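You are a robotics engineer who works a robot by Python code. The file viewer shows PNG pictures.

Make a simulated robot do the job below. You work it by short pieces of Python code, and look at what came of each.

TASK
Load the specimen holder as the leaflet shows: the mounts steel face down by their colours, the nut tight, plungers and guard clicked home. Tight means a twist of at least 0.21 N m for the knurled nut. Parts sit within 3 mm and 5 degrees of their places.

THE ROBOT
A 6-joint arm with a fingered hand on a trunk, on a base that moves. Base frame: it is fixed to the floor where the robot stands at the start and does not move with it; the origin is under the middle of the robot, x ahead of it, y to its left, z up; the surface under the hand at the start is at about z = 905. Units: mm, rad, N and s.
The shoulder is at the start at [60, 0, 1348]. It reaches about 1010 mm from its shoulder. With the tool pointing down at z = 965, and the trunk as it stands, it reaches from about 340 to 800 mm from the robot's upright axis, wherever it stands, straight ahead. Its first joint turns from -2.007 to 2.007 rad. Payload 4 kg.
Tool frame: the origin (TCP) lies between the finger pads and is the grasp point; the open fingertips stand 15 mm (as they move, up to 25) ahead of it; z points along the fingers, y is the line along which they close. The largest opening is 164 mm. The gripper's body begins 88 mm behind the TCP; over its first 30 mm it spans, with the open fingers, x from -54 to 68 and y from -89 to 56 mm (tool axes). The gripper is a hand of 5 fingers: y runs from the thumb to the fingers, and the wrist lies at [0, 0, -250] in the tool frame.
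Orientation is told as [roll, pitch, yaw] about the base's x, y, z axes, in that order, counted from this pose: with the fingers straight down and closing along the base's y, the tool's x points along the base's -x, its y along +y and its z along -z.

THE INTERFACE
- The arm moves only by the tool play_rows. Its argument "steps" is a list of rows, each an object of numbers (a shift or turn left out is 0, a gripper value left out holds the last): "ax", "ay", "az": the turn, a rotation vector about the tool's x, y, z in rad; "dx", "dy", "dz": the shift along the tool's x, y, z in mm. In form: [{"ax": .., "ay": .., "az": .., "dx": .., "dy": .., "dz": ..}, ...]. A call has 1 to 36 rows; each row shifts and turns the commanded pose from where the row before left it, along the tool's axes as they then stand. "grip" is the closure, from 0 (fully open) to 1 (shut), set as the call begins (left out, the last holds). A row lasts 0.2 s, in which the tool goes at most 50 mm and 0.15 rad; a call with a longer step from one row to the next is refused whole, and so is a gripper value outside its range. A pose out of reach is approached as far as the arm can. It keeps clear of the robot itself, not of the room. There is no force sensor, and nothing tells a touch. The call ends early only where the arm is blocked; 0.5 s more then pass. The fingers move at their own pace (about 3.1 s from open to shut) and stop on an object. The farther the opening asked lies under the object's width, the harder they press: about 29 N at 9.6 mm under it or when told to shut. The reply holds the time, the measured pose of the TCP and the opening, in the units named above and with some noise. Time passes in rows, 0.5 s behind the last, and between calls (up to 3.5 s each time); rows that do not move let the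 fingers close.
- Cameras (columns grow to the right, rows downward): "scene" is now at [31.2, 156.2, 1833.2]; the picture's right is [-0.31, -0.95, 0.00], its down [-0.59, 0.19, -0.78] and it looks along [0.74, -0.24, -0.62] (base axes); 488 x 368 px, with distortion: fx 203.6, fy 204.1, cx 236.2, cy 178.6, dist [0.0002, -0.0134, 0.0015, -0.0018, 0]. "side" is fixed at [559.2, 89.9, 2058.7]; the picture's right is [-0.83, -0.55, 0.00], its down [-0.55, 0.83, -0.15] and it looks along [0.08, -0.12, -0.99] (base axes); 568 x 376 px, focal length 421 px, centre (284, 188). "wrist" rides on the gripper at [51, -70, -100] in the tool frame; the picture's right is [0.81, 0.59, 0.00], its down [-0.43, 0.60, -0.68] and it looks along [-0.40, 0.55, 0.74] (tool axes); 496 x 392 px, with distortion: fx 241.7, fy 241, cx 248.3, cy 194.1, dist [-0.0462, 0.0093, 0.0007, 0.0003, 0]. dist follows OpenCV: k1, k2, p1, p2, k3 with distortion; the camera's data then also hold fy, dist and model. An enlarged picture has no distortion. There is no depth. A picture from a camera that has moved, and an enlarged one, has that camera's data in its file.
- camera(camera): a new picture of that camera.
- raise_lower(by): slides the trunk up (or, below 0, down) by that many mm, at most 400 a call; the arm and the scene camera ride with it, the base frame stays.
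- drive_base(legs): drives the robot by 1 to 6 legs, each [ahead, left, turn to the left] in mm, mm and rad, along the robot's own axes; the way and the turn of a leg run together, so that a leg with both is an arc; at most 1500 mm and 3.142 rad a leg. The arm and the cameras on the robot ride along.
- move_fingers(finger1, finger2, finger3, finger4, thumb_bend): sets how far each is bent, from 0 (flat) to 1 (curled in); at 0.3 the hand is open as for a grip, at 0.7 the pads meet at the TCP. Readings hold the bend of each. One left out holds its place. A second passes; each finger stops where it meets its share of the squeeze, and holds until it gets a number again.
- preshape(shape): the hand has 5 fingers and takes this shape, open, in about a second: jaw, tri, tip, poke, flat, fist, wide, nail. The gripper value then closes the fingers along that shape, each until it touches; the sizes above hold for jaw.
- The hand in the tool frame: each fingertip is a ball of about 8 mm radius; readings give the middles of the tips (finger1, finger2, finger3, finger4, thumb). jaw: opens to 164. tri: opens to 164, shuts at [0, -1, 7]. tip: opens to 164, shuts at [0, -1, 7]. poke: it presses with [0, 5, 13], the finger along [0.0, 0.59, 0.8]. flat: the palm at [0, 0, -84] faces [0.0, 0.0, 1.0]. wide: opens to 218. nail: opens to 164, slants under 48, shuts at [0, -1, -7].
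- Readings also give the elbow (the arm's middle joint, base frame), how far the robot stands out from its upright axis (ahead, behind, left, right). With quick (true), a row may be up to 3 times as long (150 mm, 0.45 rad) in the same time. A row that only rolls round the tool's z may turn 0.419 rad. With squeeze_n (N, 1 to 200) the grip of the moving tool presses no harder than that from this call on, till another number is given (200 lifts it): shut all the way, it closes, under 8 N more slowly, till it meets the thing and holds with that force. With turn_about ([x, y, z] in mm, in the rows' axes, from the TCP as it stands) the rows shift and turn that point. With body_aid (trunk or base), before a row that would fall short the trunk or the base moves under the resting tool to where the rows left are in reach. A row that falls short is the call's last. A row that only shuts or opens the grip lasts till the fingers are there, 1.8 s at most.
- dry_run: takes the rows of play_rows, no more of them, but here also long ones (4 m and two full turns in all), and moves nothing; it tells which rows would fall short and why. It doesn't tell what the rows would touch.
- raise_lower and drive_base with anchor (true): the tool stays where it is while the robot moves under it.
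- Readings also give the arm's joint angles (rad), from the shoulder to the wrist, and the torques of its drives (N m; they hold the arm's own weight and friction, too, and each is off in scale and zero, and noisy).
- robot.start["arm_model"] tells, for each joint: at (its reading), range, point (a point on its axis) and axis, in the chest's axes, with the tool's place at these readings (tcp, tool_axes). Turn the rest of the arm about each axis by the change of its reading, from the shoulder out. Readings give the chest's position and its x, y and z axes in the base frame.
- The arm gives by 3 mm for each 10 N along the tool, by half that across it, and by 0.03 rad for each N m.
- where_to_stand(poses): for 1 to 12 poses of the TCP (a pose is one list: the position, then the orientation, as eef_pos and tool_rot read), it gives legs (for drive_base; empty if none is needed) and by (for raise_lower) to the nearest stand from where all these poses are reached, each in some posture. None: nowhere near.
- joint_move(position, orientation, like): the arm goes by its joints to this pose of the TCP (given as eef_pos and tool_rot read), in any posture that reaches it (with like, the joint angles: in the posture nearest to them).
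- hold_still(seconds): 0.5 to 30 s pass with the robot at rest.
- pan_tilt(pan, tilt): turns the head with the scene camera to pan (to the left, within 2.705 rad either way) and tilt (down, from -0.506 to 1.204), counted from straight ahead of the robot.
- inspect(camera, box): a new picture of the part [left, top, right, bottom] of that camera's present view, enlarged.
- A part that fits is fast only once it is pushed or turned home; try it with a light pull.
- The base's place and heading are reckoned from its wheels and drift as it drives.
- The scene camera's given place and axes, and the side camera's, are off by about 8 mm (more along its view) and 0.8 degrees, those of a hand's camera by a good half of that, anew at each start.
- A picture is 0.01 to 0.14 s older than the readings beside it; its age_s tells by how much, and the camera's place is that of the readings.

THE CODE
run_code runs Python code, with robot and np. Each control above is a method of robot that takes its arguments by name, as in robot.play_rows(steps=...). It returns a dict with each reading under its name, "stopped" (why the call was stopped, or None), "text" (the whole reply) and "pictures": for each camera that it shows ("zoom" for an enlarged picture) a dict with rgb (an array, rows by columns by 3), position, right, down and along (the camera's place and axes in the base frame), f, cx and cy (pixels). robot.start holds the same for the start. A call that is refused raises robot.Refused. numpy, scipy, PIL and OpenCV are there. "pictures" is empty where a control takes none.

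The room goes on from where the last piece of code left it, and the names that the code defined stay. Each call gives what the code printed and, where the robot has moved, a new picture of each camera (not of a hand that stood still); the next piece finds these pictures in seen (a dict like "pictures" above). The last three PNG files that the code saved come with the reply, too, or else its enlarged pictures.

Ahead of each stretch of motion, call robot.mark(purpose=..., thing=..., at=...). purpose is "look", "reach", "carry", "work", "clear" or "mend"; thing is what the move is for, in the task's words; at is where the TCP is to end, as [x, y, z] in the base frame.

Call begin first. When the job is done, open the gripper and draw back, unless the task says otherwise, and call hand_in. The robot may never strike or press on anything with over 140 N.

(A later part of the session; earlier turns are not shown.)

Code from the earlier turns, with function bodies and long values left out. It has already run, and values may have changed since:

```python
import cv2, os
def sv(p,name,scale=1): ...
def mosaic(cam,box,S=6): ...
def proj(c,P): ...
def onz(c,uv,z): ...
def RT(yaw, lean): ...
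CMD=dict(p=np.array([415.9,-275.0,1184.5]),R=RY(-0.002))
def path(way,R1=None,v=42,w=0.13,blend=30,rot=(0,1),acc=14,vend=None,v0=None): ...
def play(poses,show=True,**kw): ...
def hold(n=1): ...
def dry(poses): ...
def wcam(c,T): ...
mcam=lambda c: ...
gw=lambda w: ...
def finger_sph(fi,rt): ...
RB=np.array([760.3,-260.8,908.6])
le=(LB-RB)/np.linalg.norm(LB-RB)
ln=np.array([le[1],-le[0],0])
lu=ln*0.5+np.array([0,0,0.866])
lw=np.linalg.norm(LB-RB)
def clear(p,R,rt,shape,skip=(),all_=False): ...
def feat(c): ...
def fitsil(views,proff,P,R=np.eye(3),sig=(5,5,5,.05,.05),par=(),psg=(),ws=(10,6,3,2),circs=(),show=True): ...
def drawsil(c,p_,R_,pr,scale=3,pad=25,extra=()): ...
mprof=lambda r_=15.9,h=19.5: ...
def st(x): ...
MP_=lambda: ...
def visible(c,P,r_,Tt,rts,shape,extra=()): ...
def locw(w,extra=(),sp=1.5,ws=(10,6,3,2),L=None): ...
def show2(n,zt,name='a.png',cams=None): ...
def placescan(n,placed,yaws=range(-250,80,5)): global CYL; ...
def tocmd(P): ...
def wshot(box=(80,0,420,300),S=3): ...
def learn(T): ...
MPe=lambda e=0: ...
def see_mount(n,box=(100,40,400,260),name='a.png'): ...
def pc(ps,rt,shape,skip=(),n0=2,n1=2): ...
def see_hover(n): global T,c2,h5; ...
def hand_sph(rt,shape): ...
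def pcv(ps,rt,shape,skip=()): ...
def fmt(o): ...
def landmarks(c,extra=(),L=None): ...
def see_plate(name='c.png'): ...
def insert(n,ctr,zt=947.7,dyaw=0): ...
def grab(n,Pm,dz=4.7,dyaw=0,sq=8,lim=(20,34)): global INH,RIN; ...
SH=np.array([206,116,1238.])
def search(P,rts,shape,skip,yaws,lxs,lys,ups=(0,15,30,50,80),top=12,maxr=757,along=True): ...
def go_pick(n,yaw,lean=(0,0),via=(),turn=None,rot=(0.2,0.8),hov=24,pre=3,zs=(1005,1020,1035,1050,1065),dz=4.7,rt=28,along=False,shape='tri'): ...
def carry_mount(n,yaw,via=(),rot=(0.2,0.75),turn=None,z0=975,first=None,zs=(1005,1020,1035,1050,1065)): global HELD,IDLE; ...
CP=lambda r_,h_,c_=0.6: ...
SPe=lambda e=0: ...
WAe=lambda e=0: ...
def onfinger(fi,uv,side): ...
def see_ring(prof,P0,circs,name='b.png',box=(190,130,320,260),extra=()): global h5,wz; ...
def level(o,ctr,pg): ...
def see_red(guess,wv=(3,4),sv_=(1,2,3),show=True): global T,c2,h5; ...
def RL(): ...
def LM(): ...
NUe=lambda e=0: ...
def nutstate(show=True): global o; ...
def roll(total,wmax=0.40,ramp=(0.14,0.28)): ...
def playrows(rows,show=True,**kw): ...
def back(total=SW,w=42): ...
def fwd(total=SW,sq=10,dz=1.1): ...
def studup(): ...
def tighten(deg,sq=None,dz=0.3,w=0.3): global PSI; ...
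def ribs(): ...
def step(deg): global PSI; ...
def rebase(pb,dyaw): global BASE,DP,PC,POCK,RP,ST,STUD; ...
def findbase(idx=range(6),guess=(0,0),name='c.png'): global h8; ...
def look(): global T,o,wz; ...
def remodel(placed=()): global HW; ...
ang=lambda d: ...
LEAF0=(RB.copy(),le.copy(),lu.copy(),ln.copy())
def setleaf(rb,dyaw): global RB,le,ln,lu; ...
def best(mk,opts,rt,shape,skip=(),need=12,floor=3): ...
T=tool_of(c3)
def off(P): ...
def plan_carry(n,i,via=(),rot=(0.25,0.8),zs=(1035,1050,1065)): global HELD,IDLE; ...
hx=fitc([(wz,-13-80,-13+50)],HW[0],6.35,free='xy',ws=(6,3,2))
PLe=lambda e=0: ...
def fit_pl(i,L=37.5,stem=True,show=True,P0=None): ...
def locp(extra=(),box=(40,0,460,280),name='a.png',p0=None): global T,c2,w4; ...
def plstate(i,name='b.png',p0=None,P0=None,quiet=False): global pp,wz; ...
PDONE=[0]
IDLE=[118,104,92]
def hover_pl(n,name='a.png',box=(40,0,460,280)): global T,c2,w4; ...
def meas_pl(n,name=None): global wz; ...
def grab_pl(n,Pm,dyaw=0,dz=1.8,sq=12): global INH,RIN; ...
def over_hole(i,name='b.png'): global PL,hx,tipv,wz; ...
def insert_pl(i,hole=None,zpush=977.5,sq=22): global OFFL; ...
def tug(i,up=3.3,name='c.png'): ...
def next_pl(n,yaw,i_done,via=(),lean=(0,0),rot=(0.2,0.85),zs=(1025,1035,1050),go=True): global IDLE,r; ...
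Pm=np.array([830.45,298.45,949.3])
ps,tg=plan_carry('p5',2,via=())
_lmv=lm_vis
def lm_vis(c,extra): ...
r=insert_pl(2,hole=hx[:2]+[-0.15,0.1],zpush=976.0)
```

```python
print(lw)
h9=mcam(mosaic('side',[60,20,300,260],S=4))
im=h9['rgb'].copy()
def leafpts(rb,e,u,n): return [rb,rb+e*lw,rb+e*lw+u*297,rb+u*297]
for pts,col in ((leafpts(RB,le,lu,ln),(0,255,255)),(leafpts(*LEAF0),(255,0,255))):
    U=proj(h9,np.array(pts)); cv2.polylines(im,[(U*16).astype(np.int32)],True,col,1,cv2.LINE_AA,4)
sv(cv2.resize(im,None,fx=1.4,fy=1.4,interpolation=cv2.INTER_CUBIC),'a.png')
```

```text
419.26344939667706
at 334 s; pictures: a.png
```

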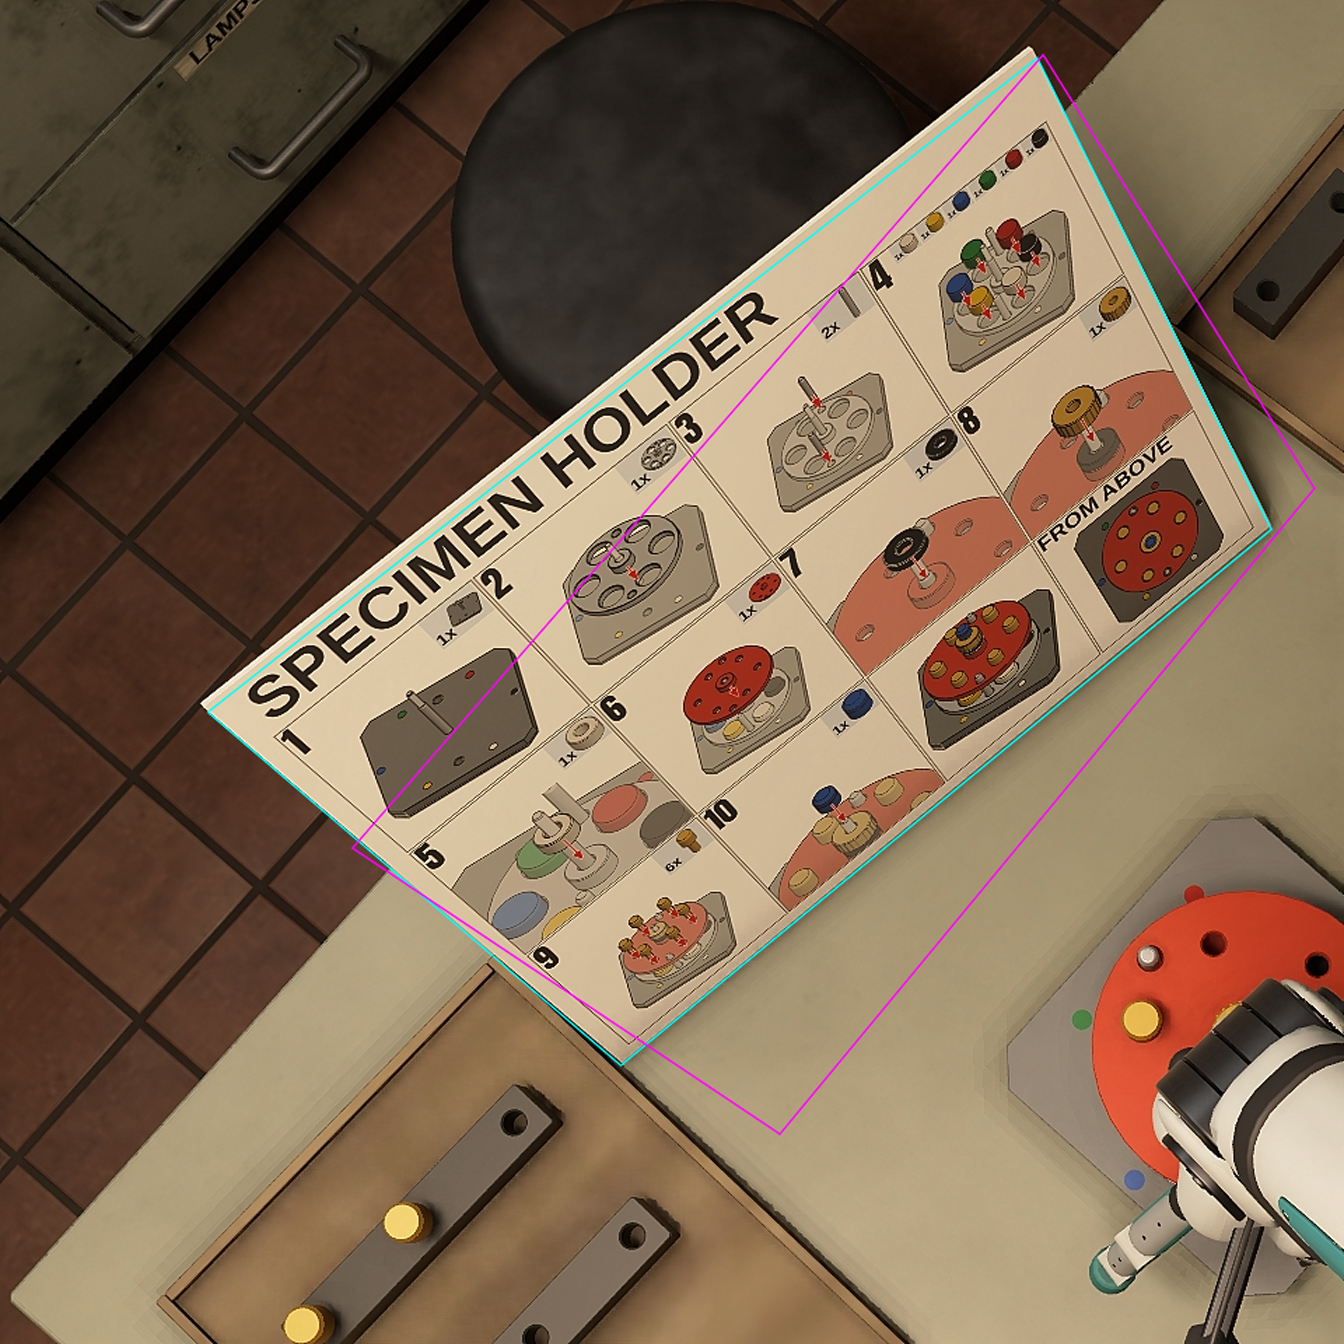

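```python
for nm,uv,z in [('tray corner',(490,965),925),('wall',(908,1340),925),('tray rl',(160,1300),925),('table rl',(12,1297),905.5),('table r',(390,875),905.5),('table rr',(1165,0),905.5),('rtray',(1180,330),925)]:
    print(nm,onz(h9,np.array(uv)/1.4,z))
print([np.round(x) for x in leafpts(RB,le,lu,ln)],[np.round(x) for x in leafpts(*LEAF0)])
S=np.array(finger_sph(4,118)); print(S.round(1)); print(np.array(finger_sph(1,118))[-1])
```

```text
tray corner [956.11 167.8  925.  ]
wall [684.25 201.71 925.  ]
tray rl [990.47 384.47 925.  ]
table rl [1058.25  428.25  905.5 ]
table r [1031.15  160.49  905.5 ]
table rr [ 973.88 -440.72  905.5 ]
rtray [ 859.71 -287.34  925.  ]
[array([ 766., -231.,  909.]), array([879., 173., 909.]), array([1022.,  133., 1166.]), array([ 909., -271., 1166.])] [array([ 760., -261.,  909.]), array([795., 157., 909.]), array([ 943.,  145., 1166.]), array([ 908., -273., 1166.])]
[[ -43.7  -14.2  -86.    10. ]
 [ -49.6  -16.1  -80.3   10. ]
 [ -55.5  -18.   -74.7   10. ]
 [ -61.3  -19.9  -69.    10. ]
 [ -67.2  -21.8  -63.3   10. ]
 [ -73.1  -23.7  -57.7   10. ]
 [ -78.9  -25.6  -52.    11.5]
 [ -83.3  -27.1  -47.     9.5]
 [ -87.7  -28.5  -42.     9.5]
 [ -92.1  -29.9  -37.     9.5]
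 [ -96.4  -31.3  -32.     9.5]
 [-100.8  -32.8  -27.    10.5]
 [-105.3  -34.2  -21.3   10.3]
 [-109.7  -35.7  -15.6   10.3]
 [-114.3  -37.1   -9.8   10. ]]
[114.32 -37.14  -9.8   10.  ]
at 334 s; pictures: none, as the robot has not moved
```

```python
HW_MEAS={2:hx[:2].copy()}
next_pl('p2',-100,2)
learn(T); Pm=meas_pl('p2','b.png')
```

```text
option (1035, 20) rows 16 clear 3nut 3nut 5nut 12 18 37 35 36 53 73 67 58 58 44 29 25
every row is in reach
fingertips at the last pose, as now bent (base frame): [[896.0, 383.0, 972.0], [920.0, 296.0, 972.0], [919.0, 281.0, 9
 with it 3nut 3nut 5nut 12 18 37 35 36 53 73 67 58 58 44 29 25
t 338.1 stopped None pos [912.1, 290.7, 978.0] cmd [908.6 287.1 979.5] rot [0.001, -0.009, -1.739] cmdrot [0.0, 0.0, -1.745] w 28.7 q [-0.243, 1.127, 0.0, 0.853, -0.007, 1.161, 0.415] tq [-0.83, -30.08, 0.68, -7.69, -0.09, -0.1, 0.14]
[[113.7, -36.7, -10.9], [12.8, 18.4, 6.0], [-12.4, 16.4, 7.0], [-113.2, -35.4, -10.7], [0.5, -21.1, 6.2]]
 located: shift [ 1.27 -0.38  0.48] turn [-0.73  0.44  0.83] {0: (26, 0.3), 1: (36, 1.0)}
tool [910.64 286.11 976.14] cmd [908.63 287.06 979.54] off [ 2.01 -0.94 -3.4 ] model off [ 0.72 -0.54 -3.89]
p2 [908.67 286.72 950.06] [-0.68  0.22  0.52] tilt [ 0.33 -0.21]
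at 338 s; pictures: scene, wrist, side, a.png, b.png
```

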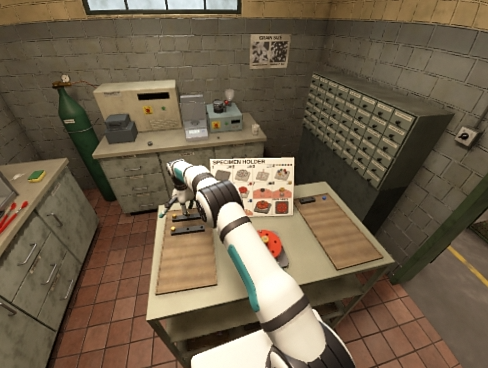

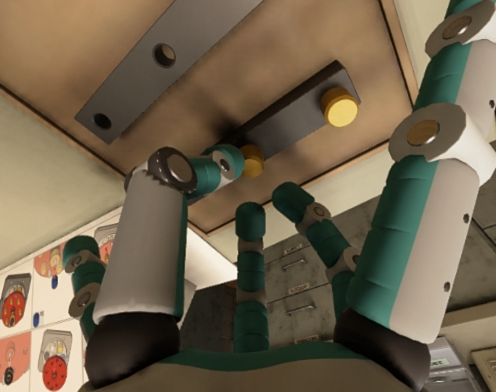

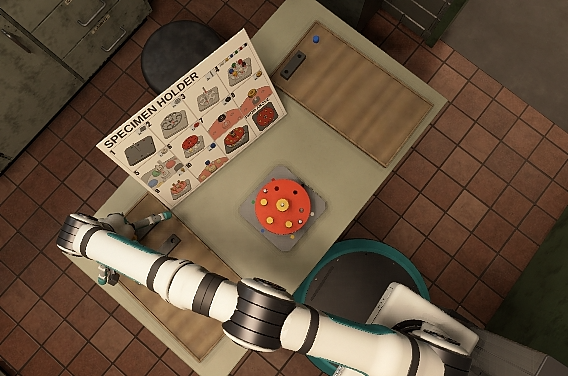

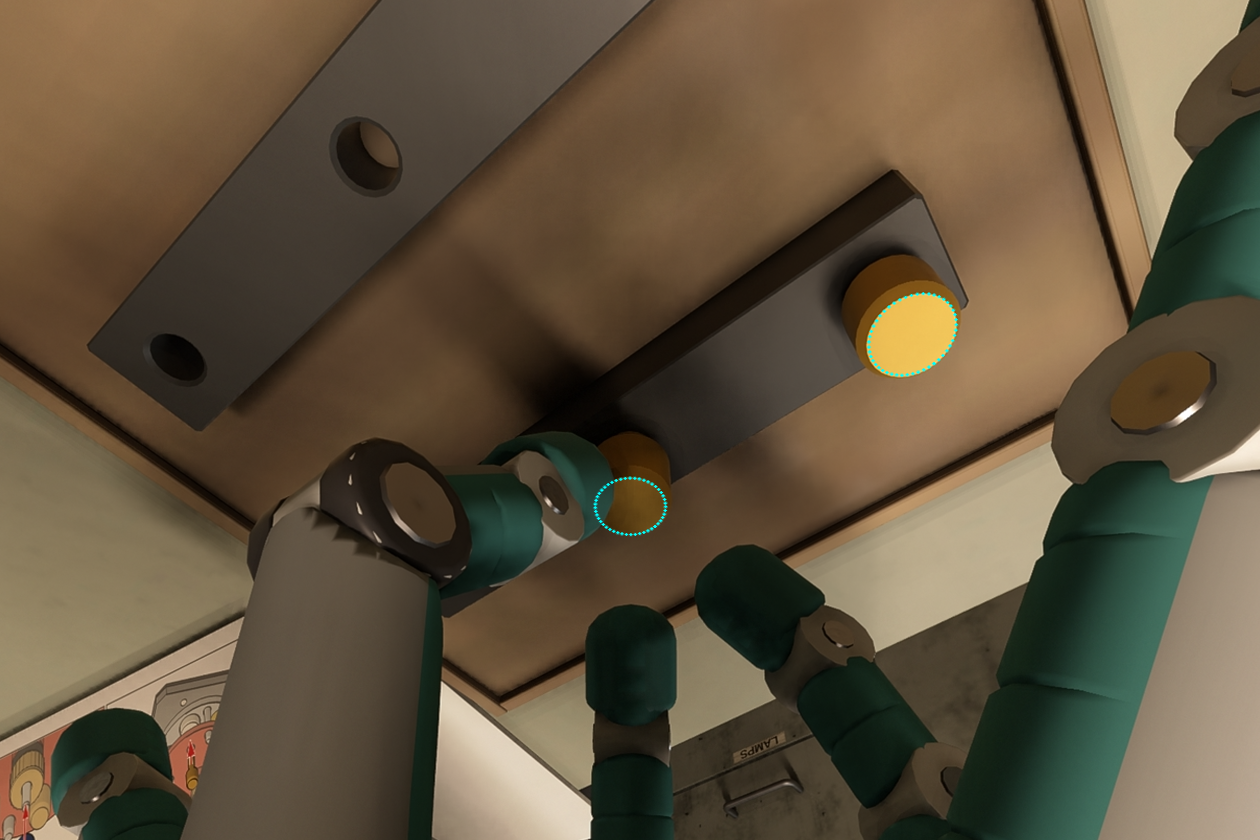

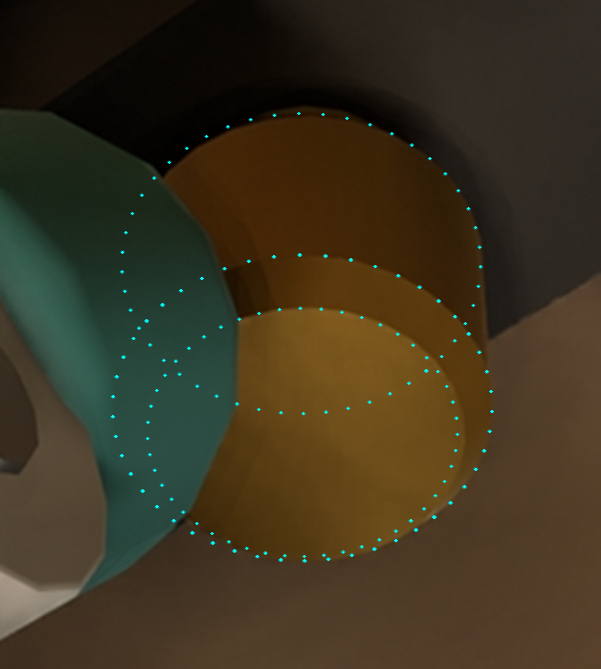

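```python
wl=wcam(mosaic('wrist',[170,215,330,365],S=5),T); im=wl['rgb'].copy()
for q in [(RB+le*lw,RB+le*lw+lu*200),(RB+le*lw,RB+le*lw+ln*175)]:
    U=proj(wl,np.array(q)); cv2.polylines(im,[(U*16).astype(np.int32)],False,(0,255,255),1,cv2.LINE_AA,4)
sv(im,'c.png')
Pm=np.array([909.0,286.6,949.6])
robot.mark(purpose='reach',thing='plunger',at=(Pm+[0,0,4.2]).tolist())
grab_pl('p2',Pm,dz=2.4)
INH=np.array([-1.4,0.8,5.5])
ps,tg=plan_carry('p2',3,via=())
robot.mark(purpose='carry',thing='plunger',at=(tg-[0,0,28]).tolist())
r=play(ps,squeeze_n=16); print(r['fingertips'])
over_hole(3)
```

```text
23 20 13 9rack1
t 340.9 stopped None pos [907.2, 292.4, 953.6] cmd [906.4 288.7 957.2] rot [0.003, -0.009, -1.739] cmdrot [0.0, 0.0, -1.745] w 15.2 q [-0.244, 1.148, 0.0, 0.871, -0.007, 1.119, 0.417] tq [-0.89, -30.18, 0.8, -7.91, -0.04, 0.12, 0.11]
[[102.2, -33.3, -2.1], [9.2, 11.9, 5.4], [-9.9, 12.1, 6.6], [-102.3, -32.6, -1.8], [-0.3, -13.8, 6.5]]
option (1050, 30) rows 16 clear 11 22 33 52 55 67 82 64 48 45 39 23 19 21 17 13
 stem 51 51 57 87 120 152 159 116 75 42 24 7 14 28 12 5
t 345.2 stopped None pos [579.6, -17.8, 1011.2] cmd [ 577.7  -19.  1012.9] rot [-0.002, -0.005, -1.172] cmdrot [0.0, 0.0, -1.178] w 15.3 q [0.346, 0.264, 0.0, 2.26, -0.009, 0.616, -0.737] tq [-0.72, -14.77, 0.76, -5.77, -0.09, -0.04, 0.09]
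[[90.2, -30.1, 4.6], [9.2, 11.9, 5.4], [-9.9, 12.1, 6.6], [-89.0, -29.0, 3.7], [-0.3, -13.8, 6.5]]
 located: shift [ 1.78 -1.49 -0.33] turn [-0.73  0.1   1.82] {0: (21, 1.7), 1: (36, 0.3), 2: (36, 0.3)}
 tool [ 580.04  -20.42 1011.76] cmd [ 577.67  -19.04 1012.95] [-0.37 -0.63  1.82]
hole [580.43 -20.66 964.15] vs map [ 0.91 -0.64] head [ 581.84  -20.79 1006.92] rel tool [-1.03  1.52  4.84] tilt [-1.62 -0.47] tip [582.9  -20.48 969.44] tip-hole [2.47 0.18 5.29] tool-cmd [ 2.37 -1.39 -1.19]
at 345 s; pictures: scene, wrist, side, c.png, a.png, b.png
```

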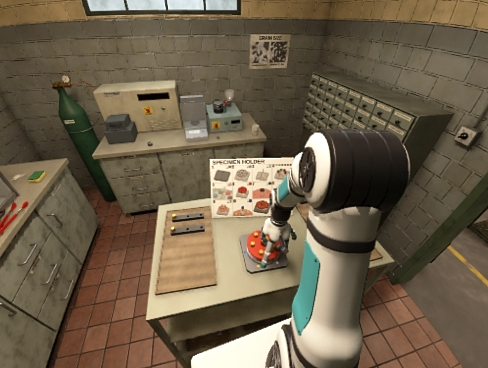

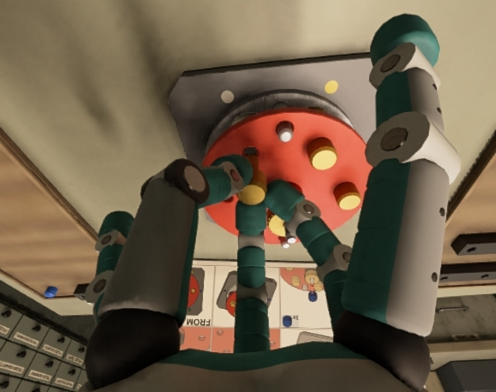

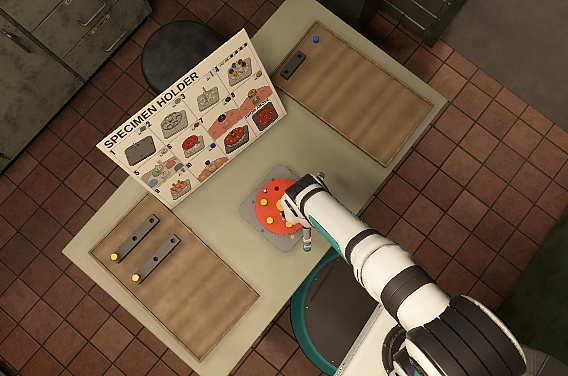

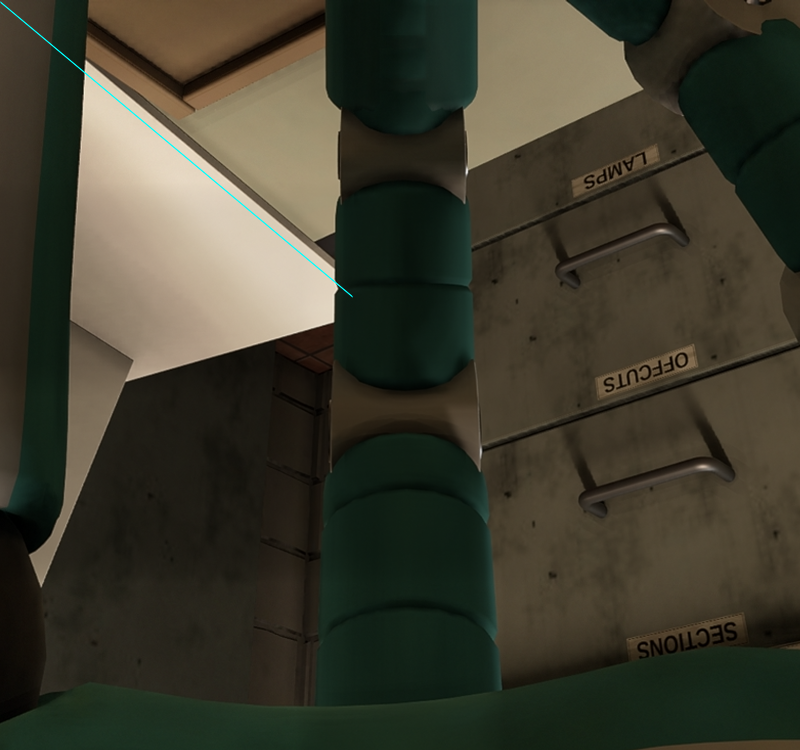

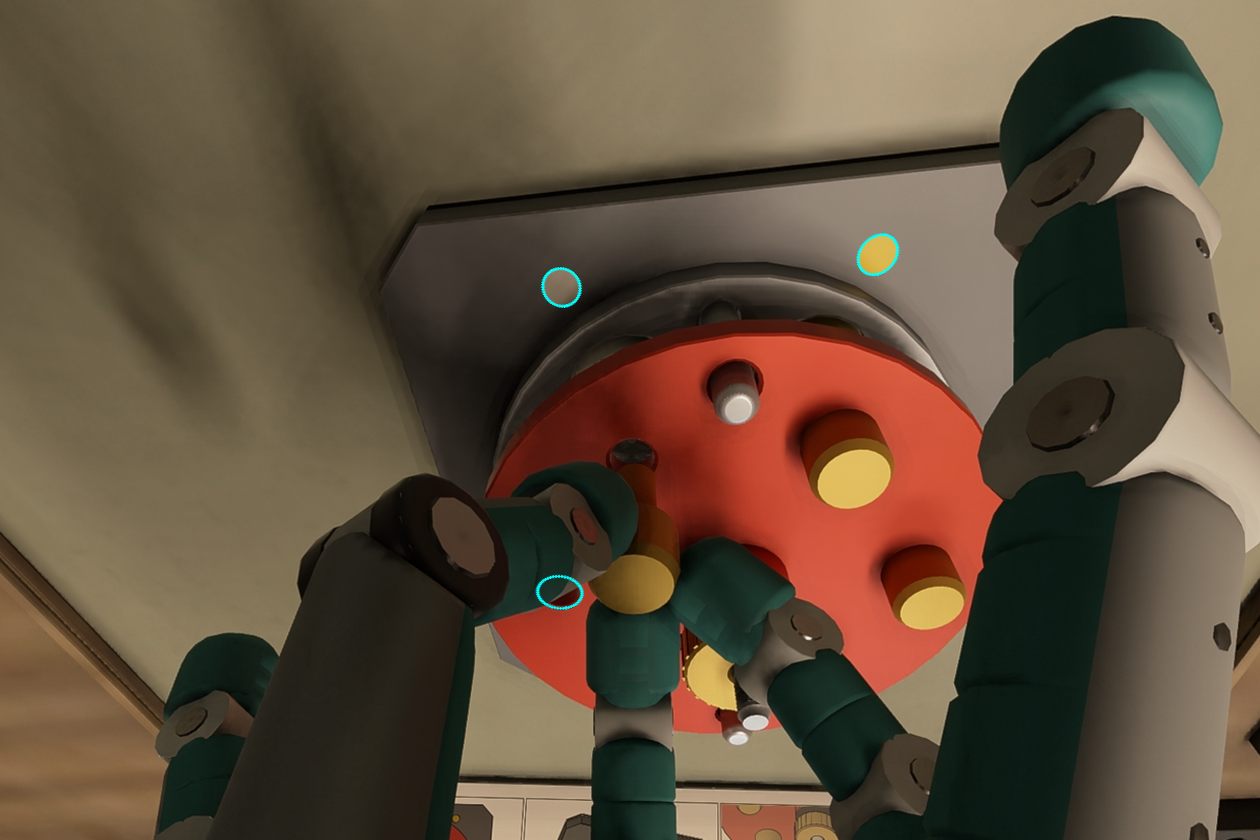

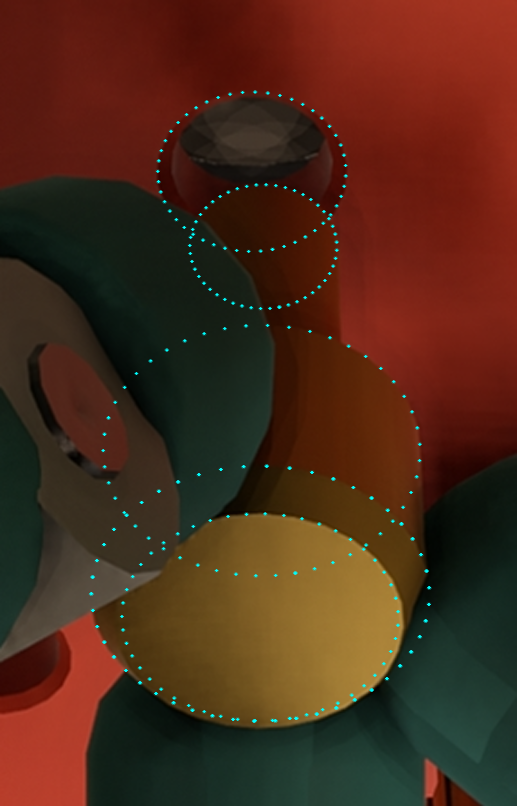

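```python
learn(T); tipv=tipv+[-0.4,-0.05,0]
r=insert_pl(3,hole=hx[:2],zpush=976.5)
plstate(3,None,p0=np.r_[(CMD['p']+OFFL)[:2],981],P0=np.r_[hx[:2],978.3])
assert pp[2]<979.6
tug(3,up=4.8)
```

```text
[[  -1.61   -0.1  1011.55]
 [  -2.07   -0.13 1007.89]
 [  -2.06   -0.13 1003.  ]
 [  -1.84   -0.04  998.08]
 [  -1.58    0.06  993.15]
 [  -1.41    0.13  988.23]
 [  -1.41    0.13  983.3 ]
 [  -1.41    0.13  979.1 ]
 [  -1.41    0.13  976.5 ]]
t 347.3 stopped None pos [580.3, -18.4, 979.7] cmd [576.3 -18.9 976.5] rot [0.001, -0.008, -1.173] cmdrot [0.0, 0.0, -1.178] w 14.7 q [0.347, 0.342, 0.0, 2.264, -0.01, 0.531, -0.735] tq [-0.57, -9.41, 0.76, -2.39, -0.28, 0.3, 0.15]
[[90.2, -30.1, 4.6], [7.8, 10.9, 4.6], [-8.5, 11.6, 5.1], [-89.0, -29.0, 3.7], [0.0, -11.5, 4.3]]
 located: shift [ 1.43 -0.32 -0.91] turn [-0.4   0.8   2.63] {0: (33, 0.1), 1: (36, 0.5), 2: (36, 0.3)}
 tool [580.03 -20.41 980.02] cmd [576.26 -18.91 976.5 ] [-0.89 -0.06  2.63]
head top [582.29 -21.09 976.74] off hole [ 2.77 -1.07 12.59] tilt [-0.35  0.07] rel tool [-1.5   1.82  3.28] tool-cmd [ 3.77 -1.5   3.52]
t 348.2 stopped None pos [579.3, -17.8, 982.1] cmd [576.3 -18.9 984.8] rot [-0.004, -0.005, -1.172] cmdrot [0.0, 0.0, -1.178] w 14.4 q [0.347, 0.335, 0.0, 2.265, -0.01, 0.539, -0.737] tq [0.1, -17.28, 0.8, -4.55, -0.19, 0.66, 0.03]
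 located: shift [-0.34 -0.1   0.24] turn [-0.05  0.92  1.94] {0: (33, 0.1), 1: (36, 0.8), 2: (36, 0.3)}
 tool [579.64 -20.32 981.17] cmd [576.26 -18.91 984.82] [-0.87  0.3   1.94]
head top [582.09 -20.99 976.67] off hole [ 2.57 -0.97 12.52] tilt [-0.59 -0.01] rel tool [-1.56  2.01  4.5 ] tool-cmd [ 3.37 -1.42 -3.65]
head rose [-0.2   0.1  -0.07]
at 348 s; pictures: scene, wrist, side, c.png
```

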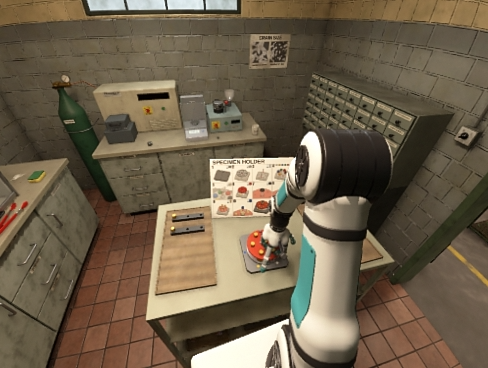

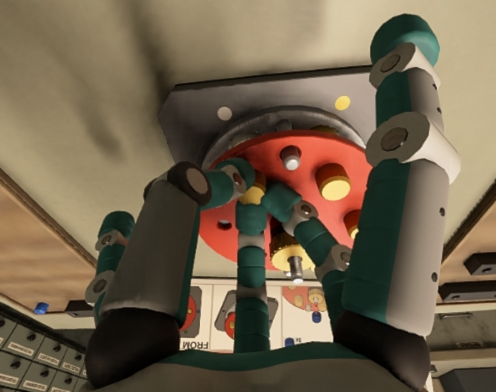

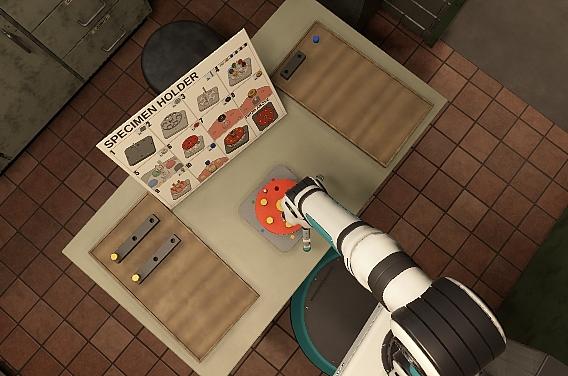

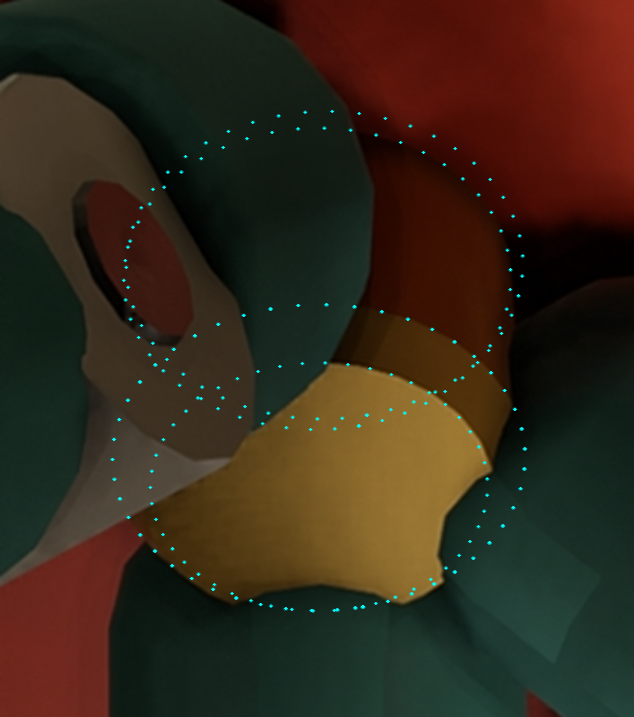

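```python
t0=T[0].copy(); h0=pp.copy()
r=play(path([CMD['p']+[0.9,0,0.6]],v=5,acc=3))
plstate(3,None,p0=t0,P0=h0); print('head rose',pp-h0)
```

```text
t 348.6 stopped None pos [579.4, -17.6, 982.1] cmd [577.2 -18.9 985.4] rot [-0.003, -0.002, -1.173] cmdrot [0.0, 0.0, -1.178] w 14.2 q [0.346, 0.335, 0.0, 2.265, -0.009, 0.539, -0.735] tq [-1.35, -16.79, 0.66, -5.39, -0.07, 0.55, 0.13]
 located: shift [-0.11 -0.18  0.28] turn [-0.06  0.88  1.9 ] {0: (32, 0.1), 1: (36, 0.8), 2: (36, 0.3)}
 tool [579.48 -20.33 981.37] cmd [577.16 -18.91 985.42] [-0.84  0.28  1.9 ]
head top [582.1  -21.   976.66] off hole [ 2.58 -0.98 12.51] tilt [-0.61 -0.08] rel tool [-1.63  2.16  4.71] tool-cmd [ 2.32 -1.42 -4.05]
head rose [ 0.01 -0.   -0.01]
at 349 s; pictures: scene, wrist, side, 2352_zoom.png, 2353_zoom.png, 2354_zoom.png
```

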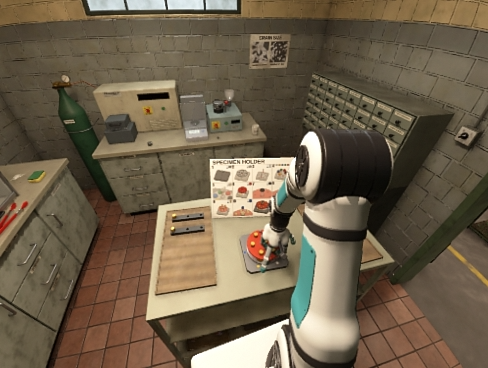

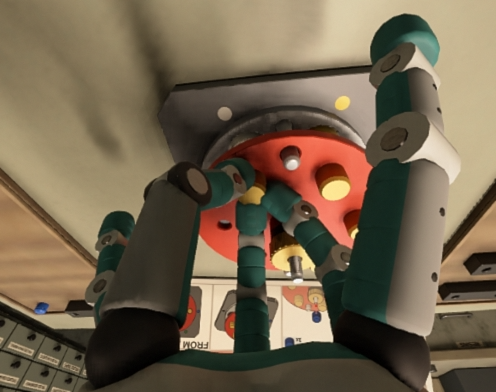

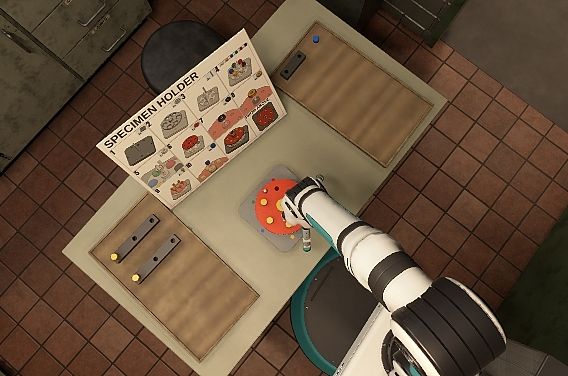

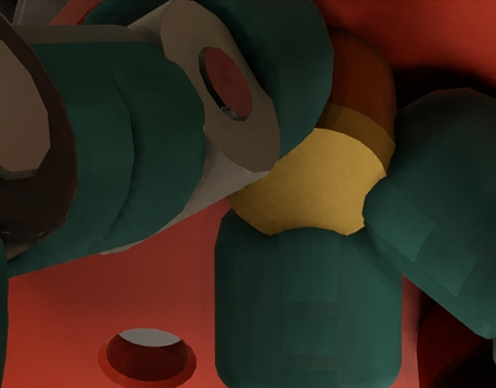

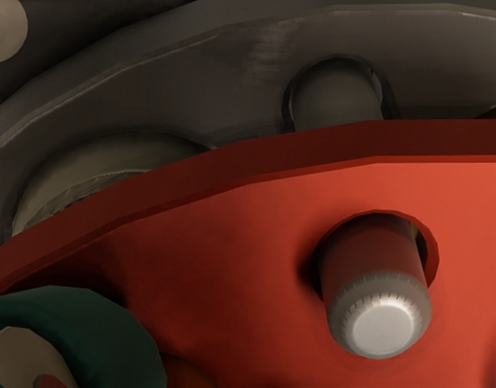

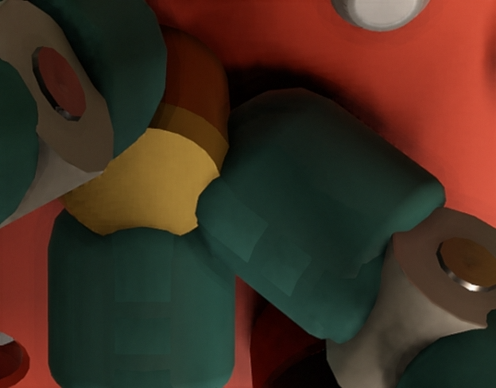

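```python
for uv in [(133,360),(72,321),(127,380),(335,322),(335,262),(87,60)]:
    q=onz(wl,np.array(uv,float),908.6); print(uv,q,'inset',lw-(q-RB)@le,'depth',(q-RB)@ln)
def d_leaf(X,inset=60):
    q=X-RB; a=q@le; b=q@lu; c=q@np.cross(le,lu)
    d1=np.sqrt(np.maximum(np.maximum(-a,a-lw),0)**2+np.maximum(np.maximum(-b,b-300),0)**2+np.maximum(np.abs(c-CS*1.5)-2.5,0)**2)
    n=q@ln; up=q@(-ln*0.866+np.array([0,0,.5]))   # the wedge of its stand
    d2=np.linalg.norm(np.maximum(np.stack([np.maximum(inset-a,a-lw+inset),up,n-178]),0),axis=0)
    d3=np.linalg.norm(np.maximum(np.stack([np.maximum(-a,a-lw),np.maximum(-n,n-180),X[:,2]-909.5]),0),axis=0)
    return np.minimum(np.minimum(d1,d2),d3)
CS=np.sign(np.cross(le,lu)@ln); print(CS)
IDLE=[118]; PDONE.append(3); remodel(PDONE)
for yaw,lean in [(-72,(-0.08,0)),(-72,(-0.14,0)),(-67.5,(-0.1,0))]:
    R=RT(np.radians(yaw),lean)
    for tip in ([952,138,968],[945,142,962]):
        p=np.array(tip)-R@np.array([-114.3,-37.1,-9.8]); w=p-R[:,2]*250
        print(yaw,lean,'tip',tip,'tcp',p,'reach',np.linalg.norm(w-SH).round(),clear(p,R,21,'tri',all_=True),[round(clear(p+[-k,-0.1*k,0],R,21,'tri')[0]) for k in (5,10,15,20,25,30)])
print(SH)
```

```text
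(133, 360) [1026.7   53.   908.6] inset 75.91380231003768 depth 174.14211329359867
(72, 321) [1000.35   60.21  908.6 ] inset 76.07557890796079 depth 146.8195965129949
(127, 380) [1033.04   41.11  908.6 ] inset 85.65068175525283 depth 183.4457582890697
(335, 322) [1054.39  111.87  908.6 ] inset 11.757029881736742 depth 184.93441333799367
(335, 262) [1032.57  135.89  908.6 ] inset -5.496391232132851 depth 157.4494989318664
(87, 60) [937.06 160.32 908.6 ] inset -3.267656762607885 depth 58.88819691074537
1.0
-72 (-0.08, 0) tip [952, 138, 968] tcp [952.75 258.17 958.23] reach 741.0 {'leaf': np.float64(6.3), 'rack1': np.float64(15.6), 'p3': np.float64(21.5), 'p6': np.float64(25.1)} [2, -2, -7, -9, -10, -10]
-72 (-0.08, 0) tip [945, 142, 962] tcp [945.75 262.17 952.23] reach 735.0 {'leaf': np.float64(4.7), 'rack1': np.float64(6.9), 'p6': np.float64(16.1), 'rack2': np.float64(25.2)} [1, -3, -7, -10, -10, -10]
-72 (-0.14, 0) tip [952, 138, 968] tcp [953.33 258.17 958.29] reach 727.0 {'leaf': np.float64(4.9), 'rack1': np.float64(15.3), 'p3': np.float64(19.6), 'p6': np.float64(24.2)} [1, -4, -8, -10, -10, -10]
-72 (-0.14, 0) tip [945, 142, 962] tcp [946.33 262.17 952.29] reach 721.0 {'leaf': np.float64(3.5), 'rack1': np.float64(6.2), 'p6': np.float64(15.8), 'rack2': np.float64(22.3)} [-1, -4, -8, -10, -10, -10]
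-67.5 (-0.1, 0) tip [952, 138, 968] tcp [943.56 257.8  957.3 ] reach 727.0 {'leaf': np.float64(4.3), 'p6': np.float64(11.2), 'rack1': np.float64(11.2), 'rack2': np.float64(23.7)} [0, -4, -8, -10, -10, -10]
-67.5 (-0.1, 0) tip [945, 142, 962] tcp [936.56 261.8  951.3 ] reach 722.0 {'p6': np.float64(1.4), 'leaf': np.float64(2.9), 'rack1': np.float64(4.4), 'rack2': np.float64(15.6)} [-2, -5, -9, -10, -10, -10]
[ 206.  116. 1238.]
at 349 s; pictures: none, as the robot has not moved
```

```python
Rh=RT(np.radians(-72),(-0.09,0)); tipH=np.array([966,134,977.]); pH=tipH-Rh@np.array([-114.3,-37.1,-9.8]); tg=tocmd(pH); a=CMD['p'].copy()
print(pH,np.linalg.norm(pH-Rh[:,2]*250-SH),clear(pH,Rh,21,'tri',all_=True))
remodel([0,1,2]); IDLE=[118,104]
ps=hold(1)+path([np.r_[a[:2],1040],[740,250,1030],[900,318,990],tg+[2,50,6],tg],Rh,v=46,acc=11,blend=45,rot=(0.3,0.8))
print(len(ps),fmt(pcv(ps,21,'tri'))); print(dry(ps)[:120]); remodel(PDONE); print(fmt(pcv(ps,21,'tri')))
print([clear(pH+np.array([-k,-0.06*k,0]),Rh,21,'tri',all_=True) for k in (30,60,80,100)])
```

```text
[966.84 254.17 967.24] 751.5069217356257 {'leaf': np.float64(11.4), 'p3': np.float64(15.6), 'rack1': np.float64(31.4), 'p6': np.float64(41.7)}
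19 3nut 3nut 4nut 9nut 8stud 31 26 38 53 76 84 70 56 39 22 19 10 5p3 5p3
every row is in reach
fingertips at the last pose, as now bent (base frame): [[910.0, 334.0, 959.0], [975.0, 269.0, 965.
3nut 3nut 4nut 9nut 8stud 31 26 38 53 76 84 70 56 39 22 19 10 5p3 5p3
[{'leaf': np.float64(-9.5), 'p6': np.float64(18.6), 'rack1': np.float64(20.5), 'p3': np.float64(29.4)}, {'leaf': np.float64(-10.0), 'p6': np.float64(11.8), 'rack1': np.float64(20.8), 'rack2': np.float64(24.6)}, {'leaf': np.float64(5.9), 'p6': np.float64(15.9), 'rack1': np.float64(23.7), 'rack2': np.float64(24.6)}, {'rack2': np.float64(22.1), 'leaf': np.float64(22.3), 'rack1': np.float64(24.4), 'p6': np.float64(28.8)}]
at 349 s; pictures: scene, wrist, side
```

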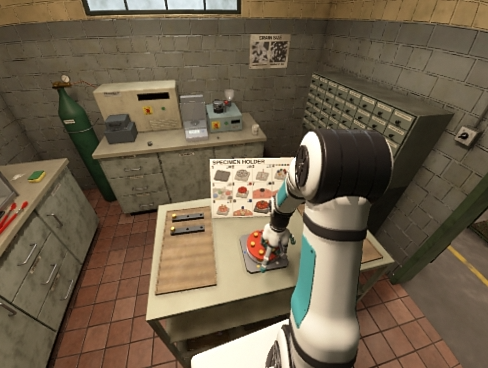

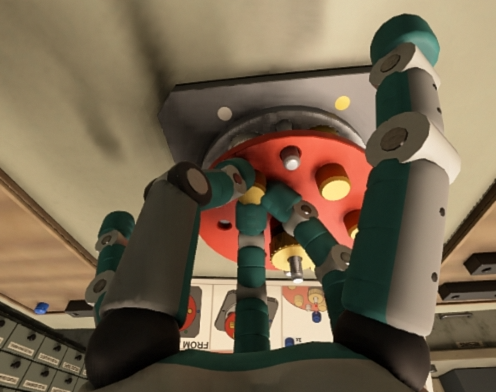

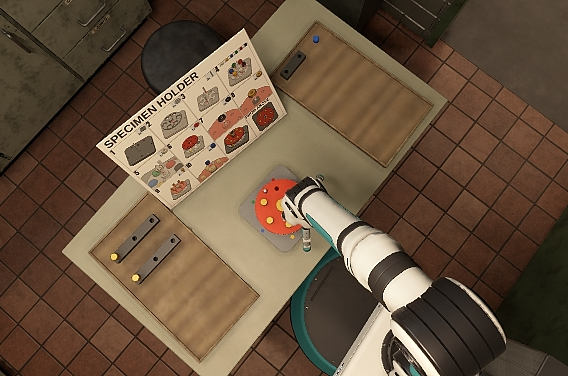

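```python
tipH=np.array([968,133,980.]); pH=tipH-Rh@np.array([-114.3,-37.1,-9.8]); Rh=RT(np.radians(-72),(-0.10,0)); pH=tipH-Rh@np.array([-114.3,-37.1,-9.8]); tg=tocmd(pH)
remodel([0,1,2]); IDLE=[118,104]
ps=hold(1)+path([np.r_[a[:2],1052],[740,250,1035],[900,318,995],tg+[2,50,6],tg],Rh,v=46,acc=11,blend=40,rot=(0.3,0.8))
o=pcv(ps,21,'tri'); print(len(ps),fmt(o)); t_=dry(ps); print(t_[:60]); remodel(PDONE)
assert 'every row' in t_ and min(v for v,n in o[4:])>6
robot.mark(purpose='mend',thing='leaflet',at=pH.tolist())
r=play(ps,grip=gw(28)); print(r['fingertips'])
h9=mcam(mosaic('side',[60,150,200,260],S=6)); im=h9['rgb'].copy()
S=np.array(finger_sph(4,118)); X=pH+S[:,:3]@Rh.T
for x in X: u=proj(h9,x); cv2.circle(im,(int(u[0]),int(u[1])),2,(255,0,255),-1)
sv(cv2.resize(im,None,fx=1.5,fy=1.5,interpolation=cv2.INTER_CUBIC),'a.png')
```

```text
19 3nut 3nut 5nut 14 17 31 33 39 57 79 91 76 61 44 23 19 12 7p3 7p3
every row is in reach
fingertips at the last pose, as now be
t 353.8 stopped None pos [968.3, 257.2, 971.8] cmd [967.5 254.1 973.8] rot [0.09, -0.036, -1.254] cmdrot [0.095, -0.031, -1.258] w 28.3 q [-0.187, 1.278, 0.0, 0.588, -0.024, 1.178, -0.122] tq [-0.92, -30.46, 0.84, -8.37, -0.19, -0.13, 0.16]
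[[110.6, -36.0, -9.2], [13.5, 16.9, 6.0], [-13.5, 18.3, 6.0], [-112.9, -36.1, -9.8], [-0.1, -22.2, 6.2]]
at 354 s; pictures: scene, wrist, side, a.png
```

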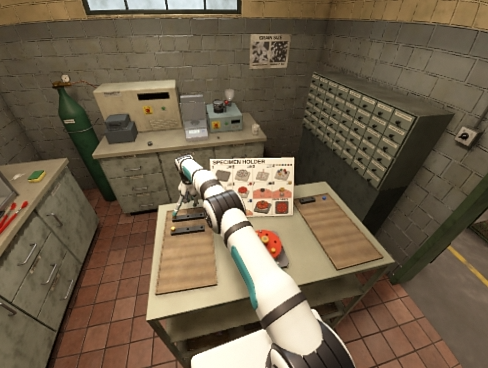

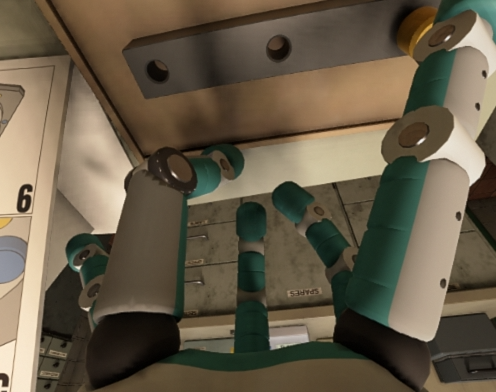

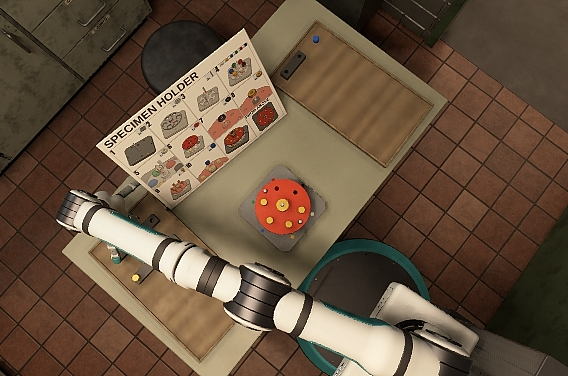

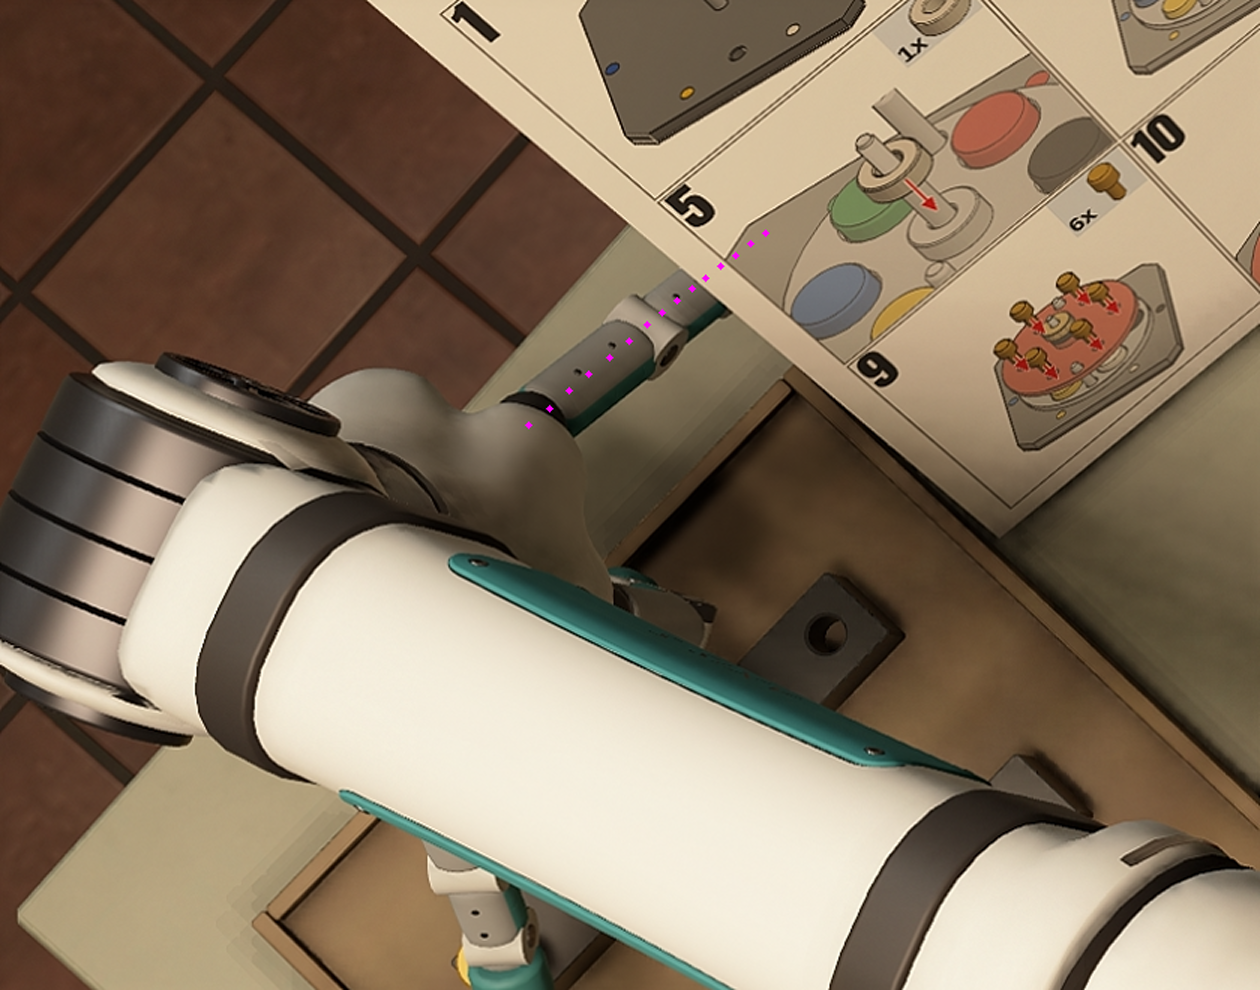

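```python
robot.mark(purpose='mend',thing='leaflet',at=(pH+[-98,-6,-4]).tolist())
r=play(path([CMD['p']+[-55,-3,-2]],v=12,acc=5))
def leafshot(name='a.png'):
    global h9
    h9=mcam(mosaic('side',[60,20,300,260],S=4)); im=h9['rgb'].copy()
    for pts,col in ((leafpts(RB,le,lu,ln),(0,255,255)),(leafpts(*LEAF0),(255,0,255))):
        U=proj(h9,np.array(pts)); cv2.polylines(im,[(U*16).astype(np.int32)],True,col,1,cv2.LINE_AA,4)
    sv(cv2.resize(im,None,fx=1.4,fy=1.4,interpolation=cv2.INTER_CUBIC),name)
leafshot()
```

```text
t 355.7 stopped None pos [912.7, 253.4, 969.7] cmd [912.5 251.1 971.8] rot [0.09, -0.036, -1.252] cmdrot [0.095, -0.031, -1.258] w 28.3 q [-0.199, 1.03, 0.0, 1.061, -0.03, 0.953, -0.105] tq [-0.6, -28.33, 0.75, -7.89, -0.13, 0.01, 0.09]
at 356 s; pictures: scene, wrist, side, a.png
```

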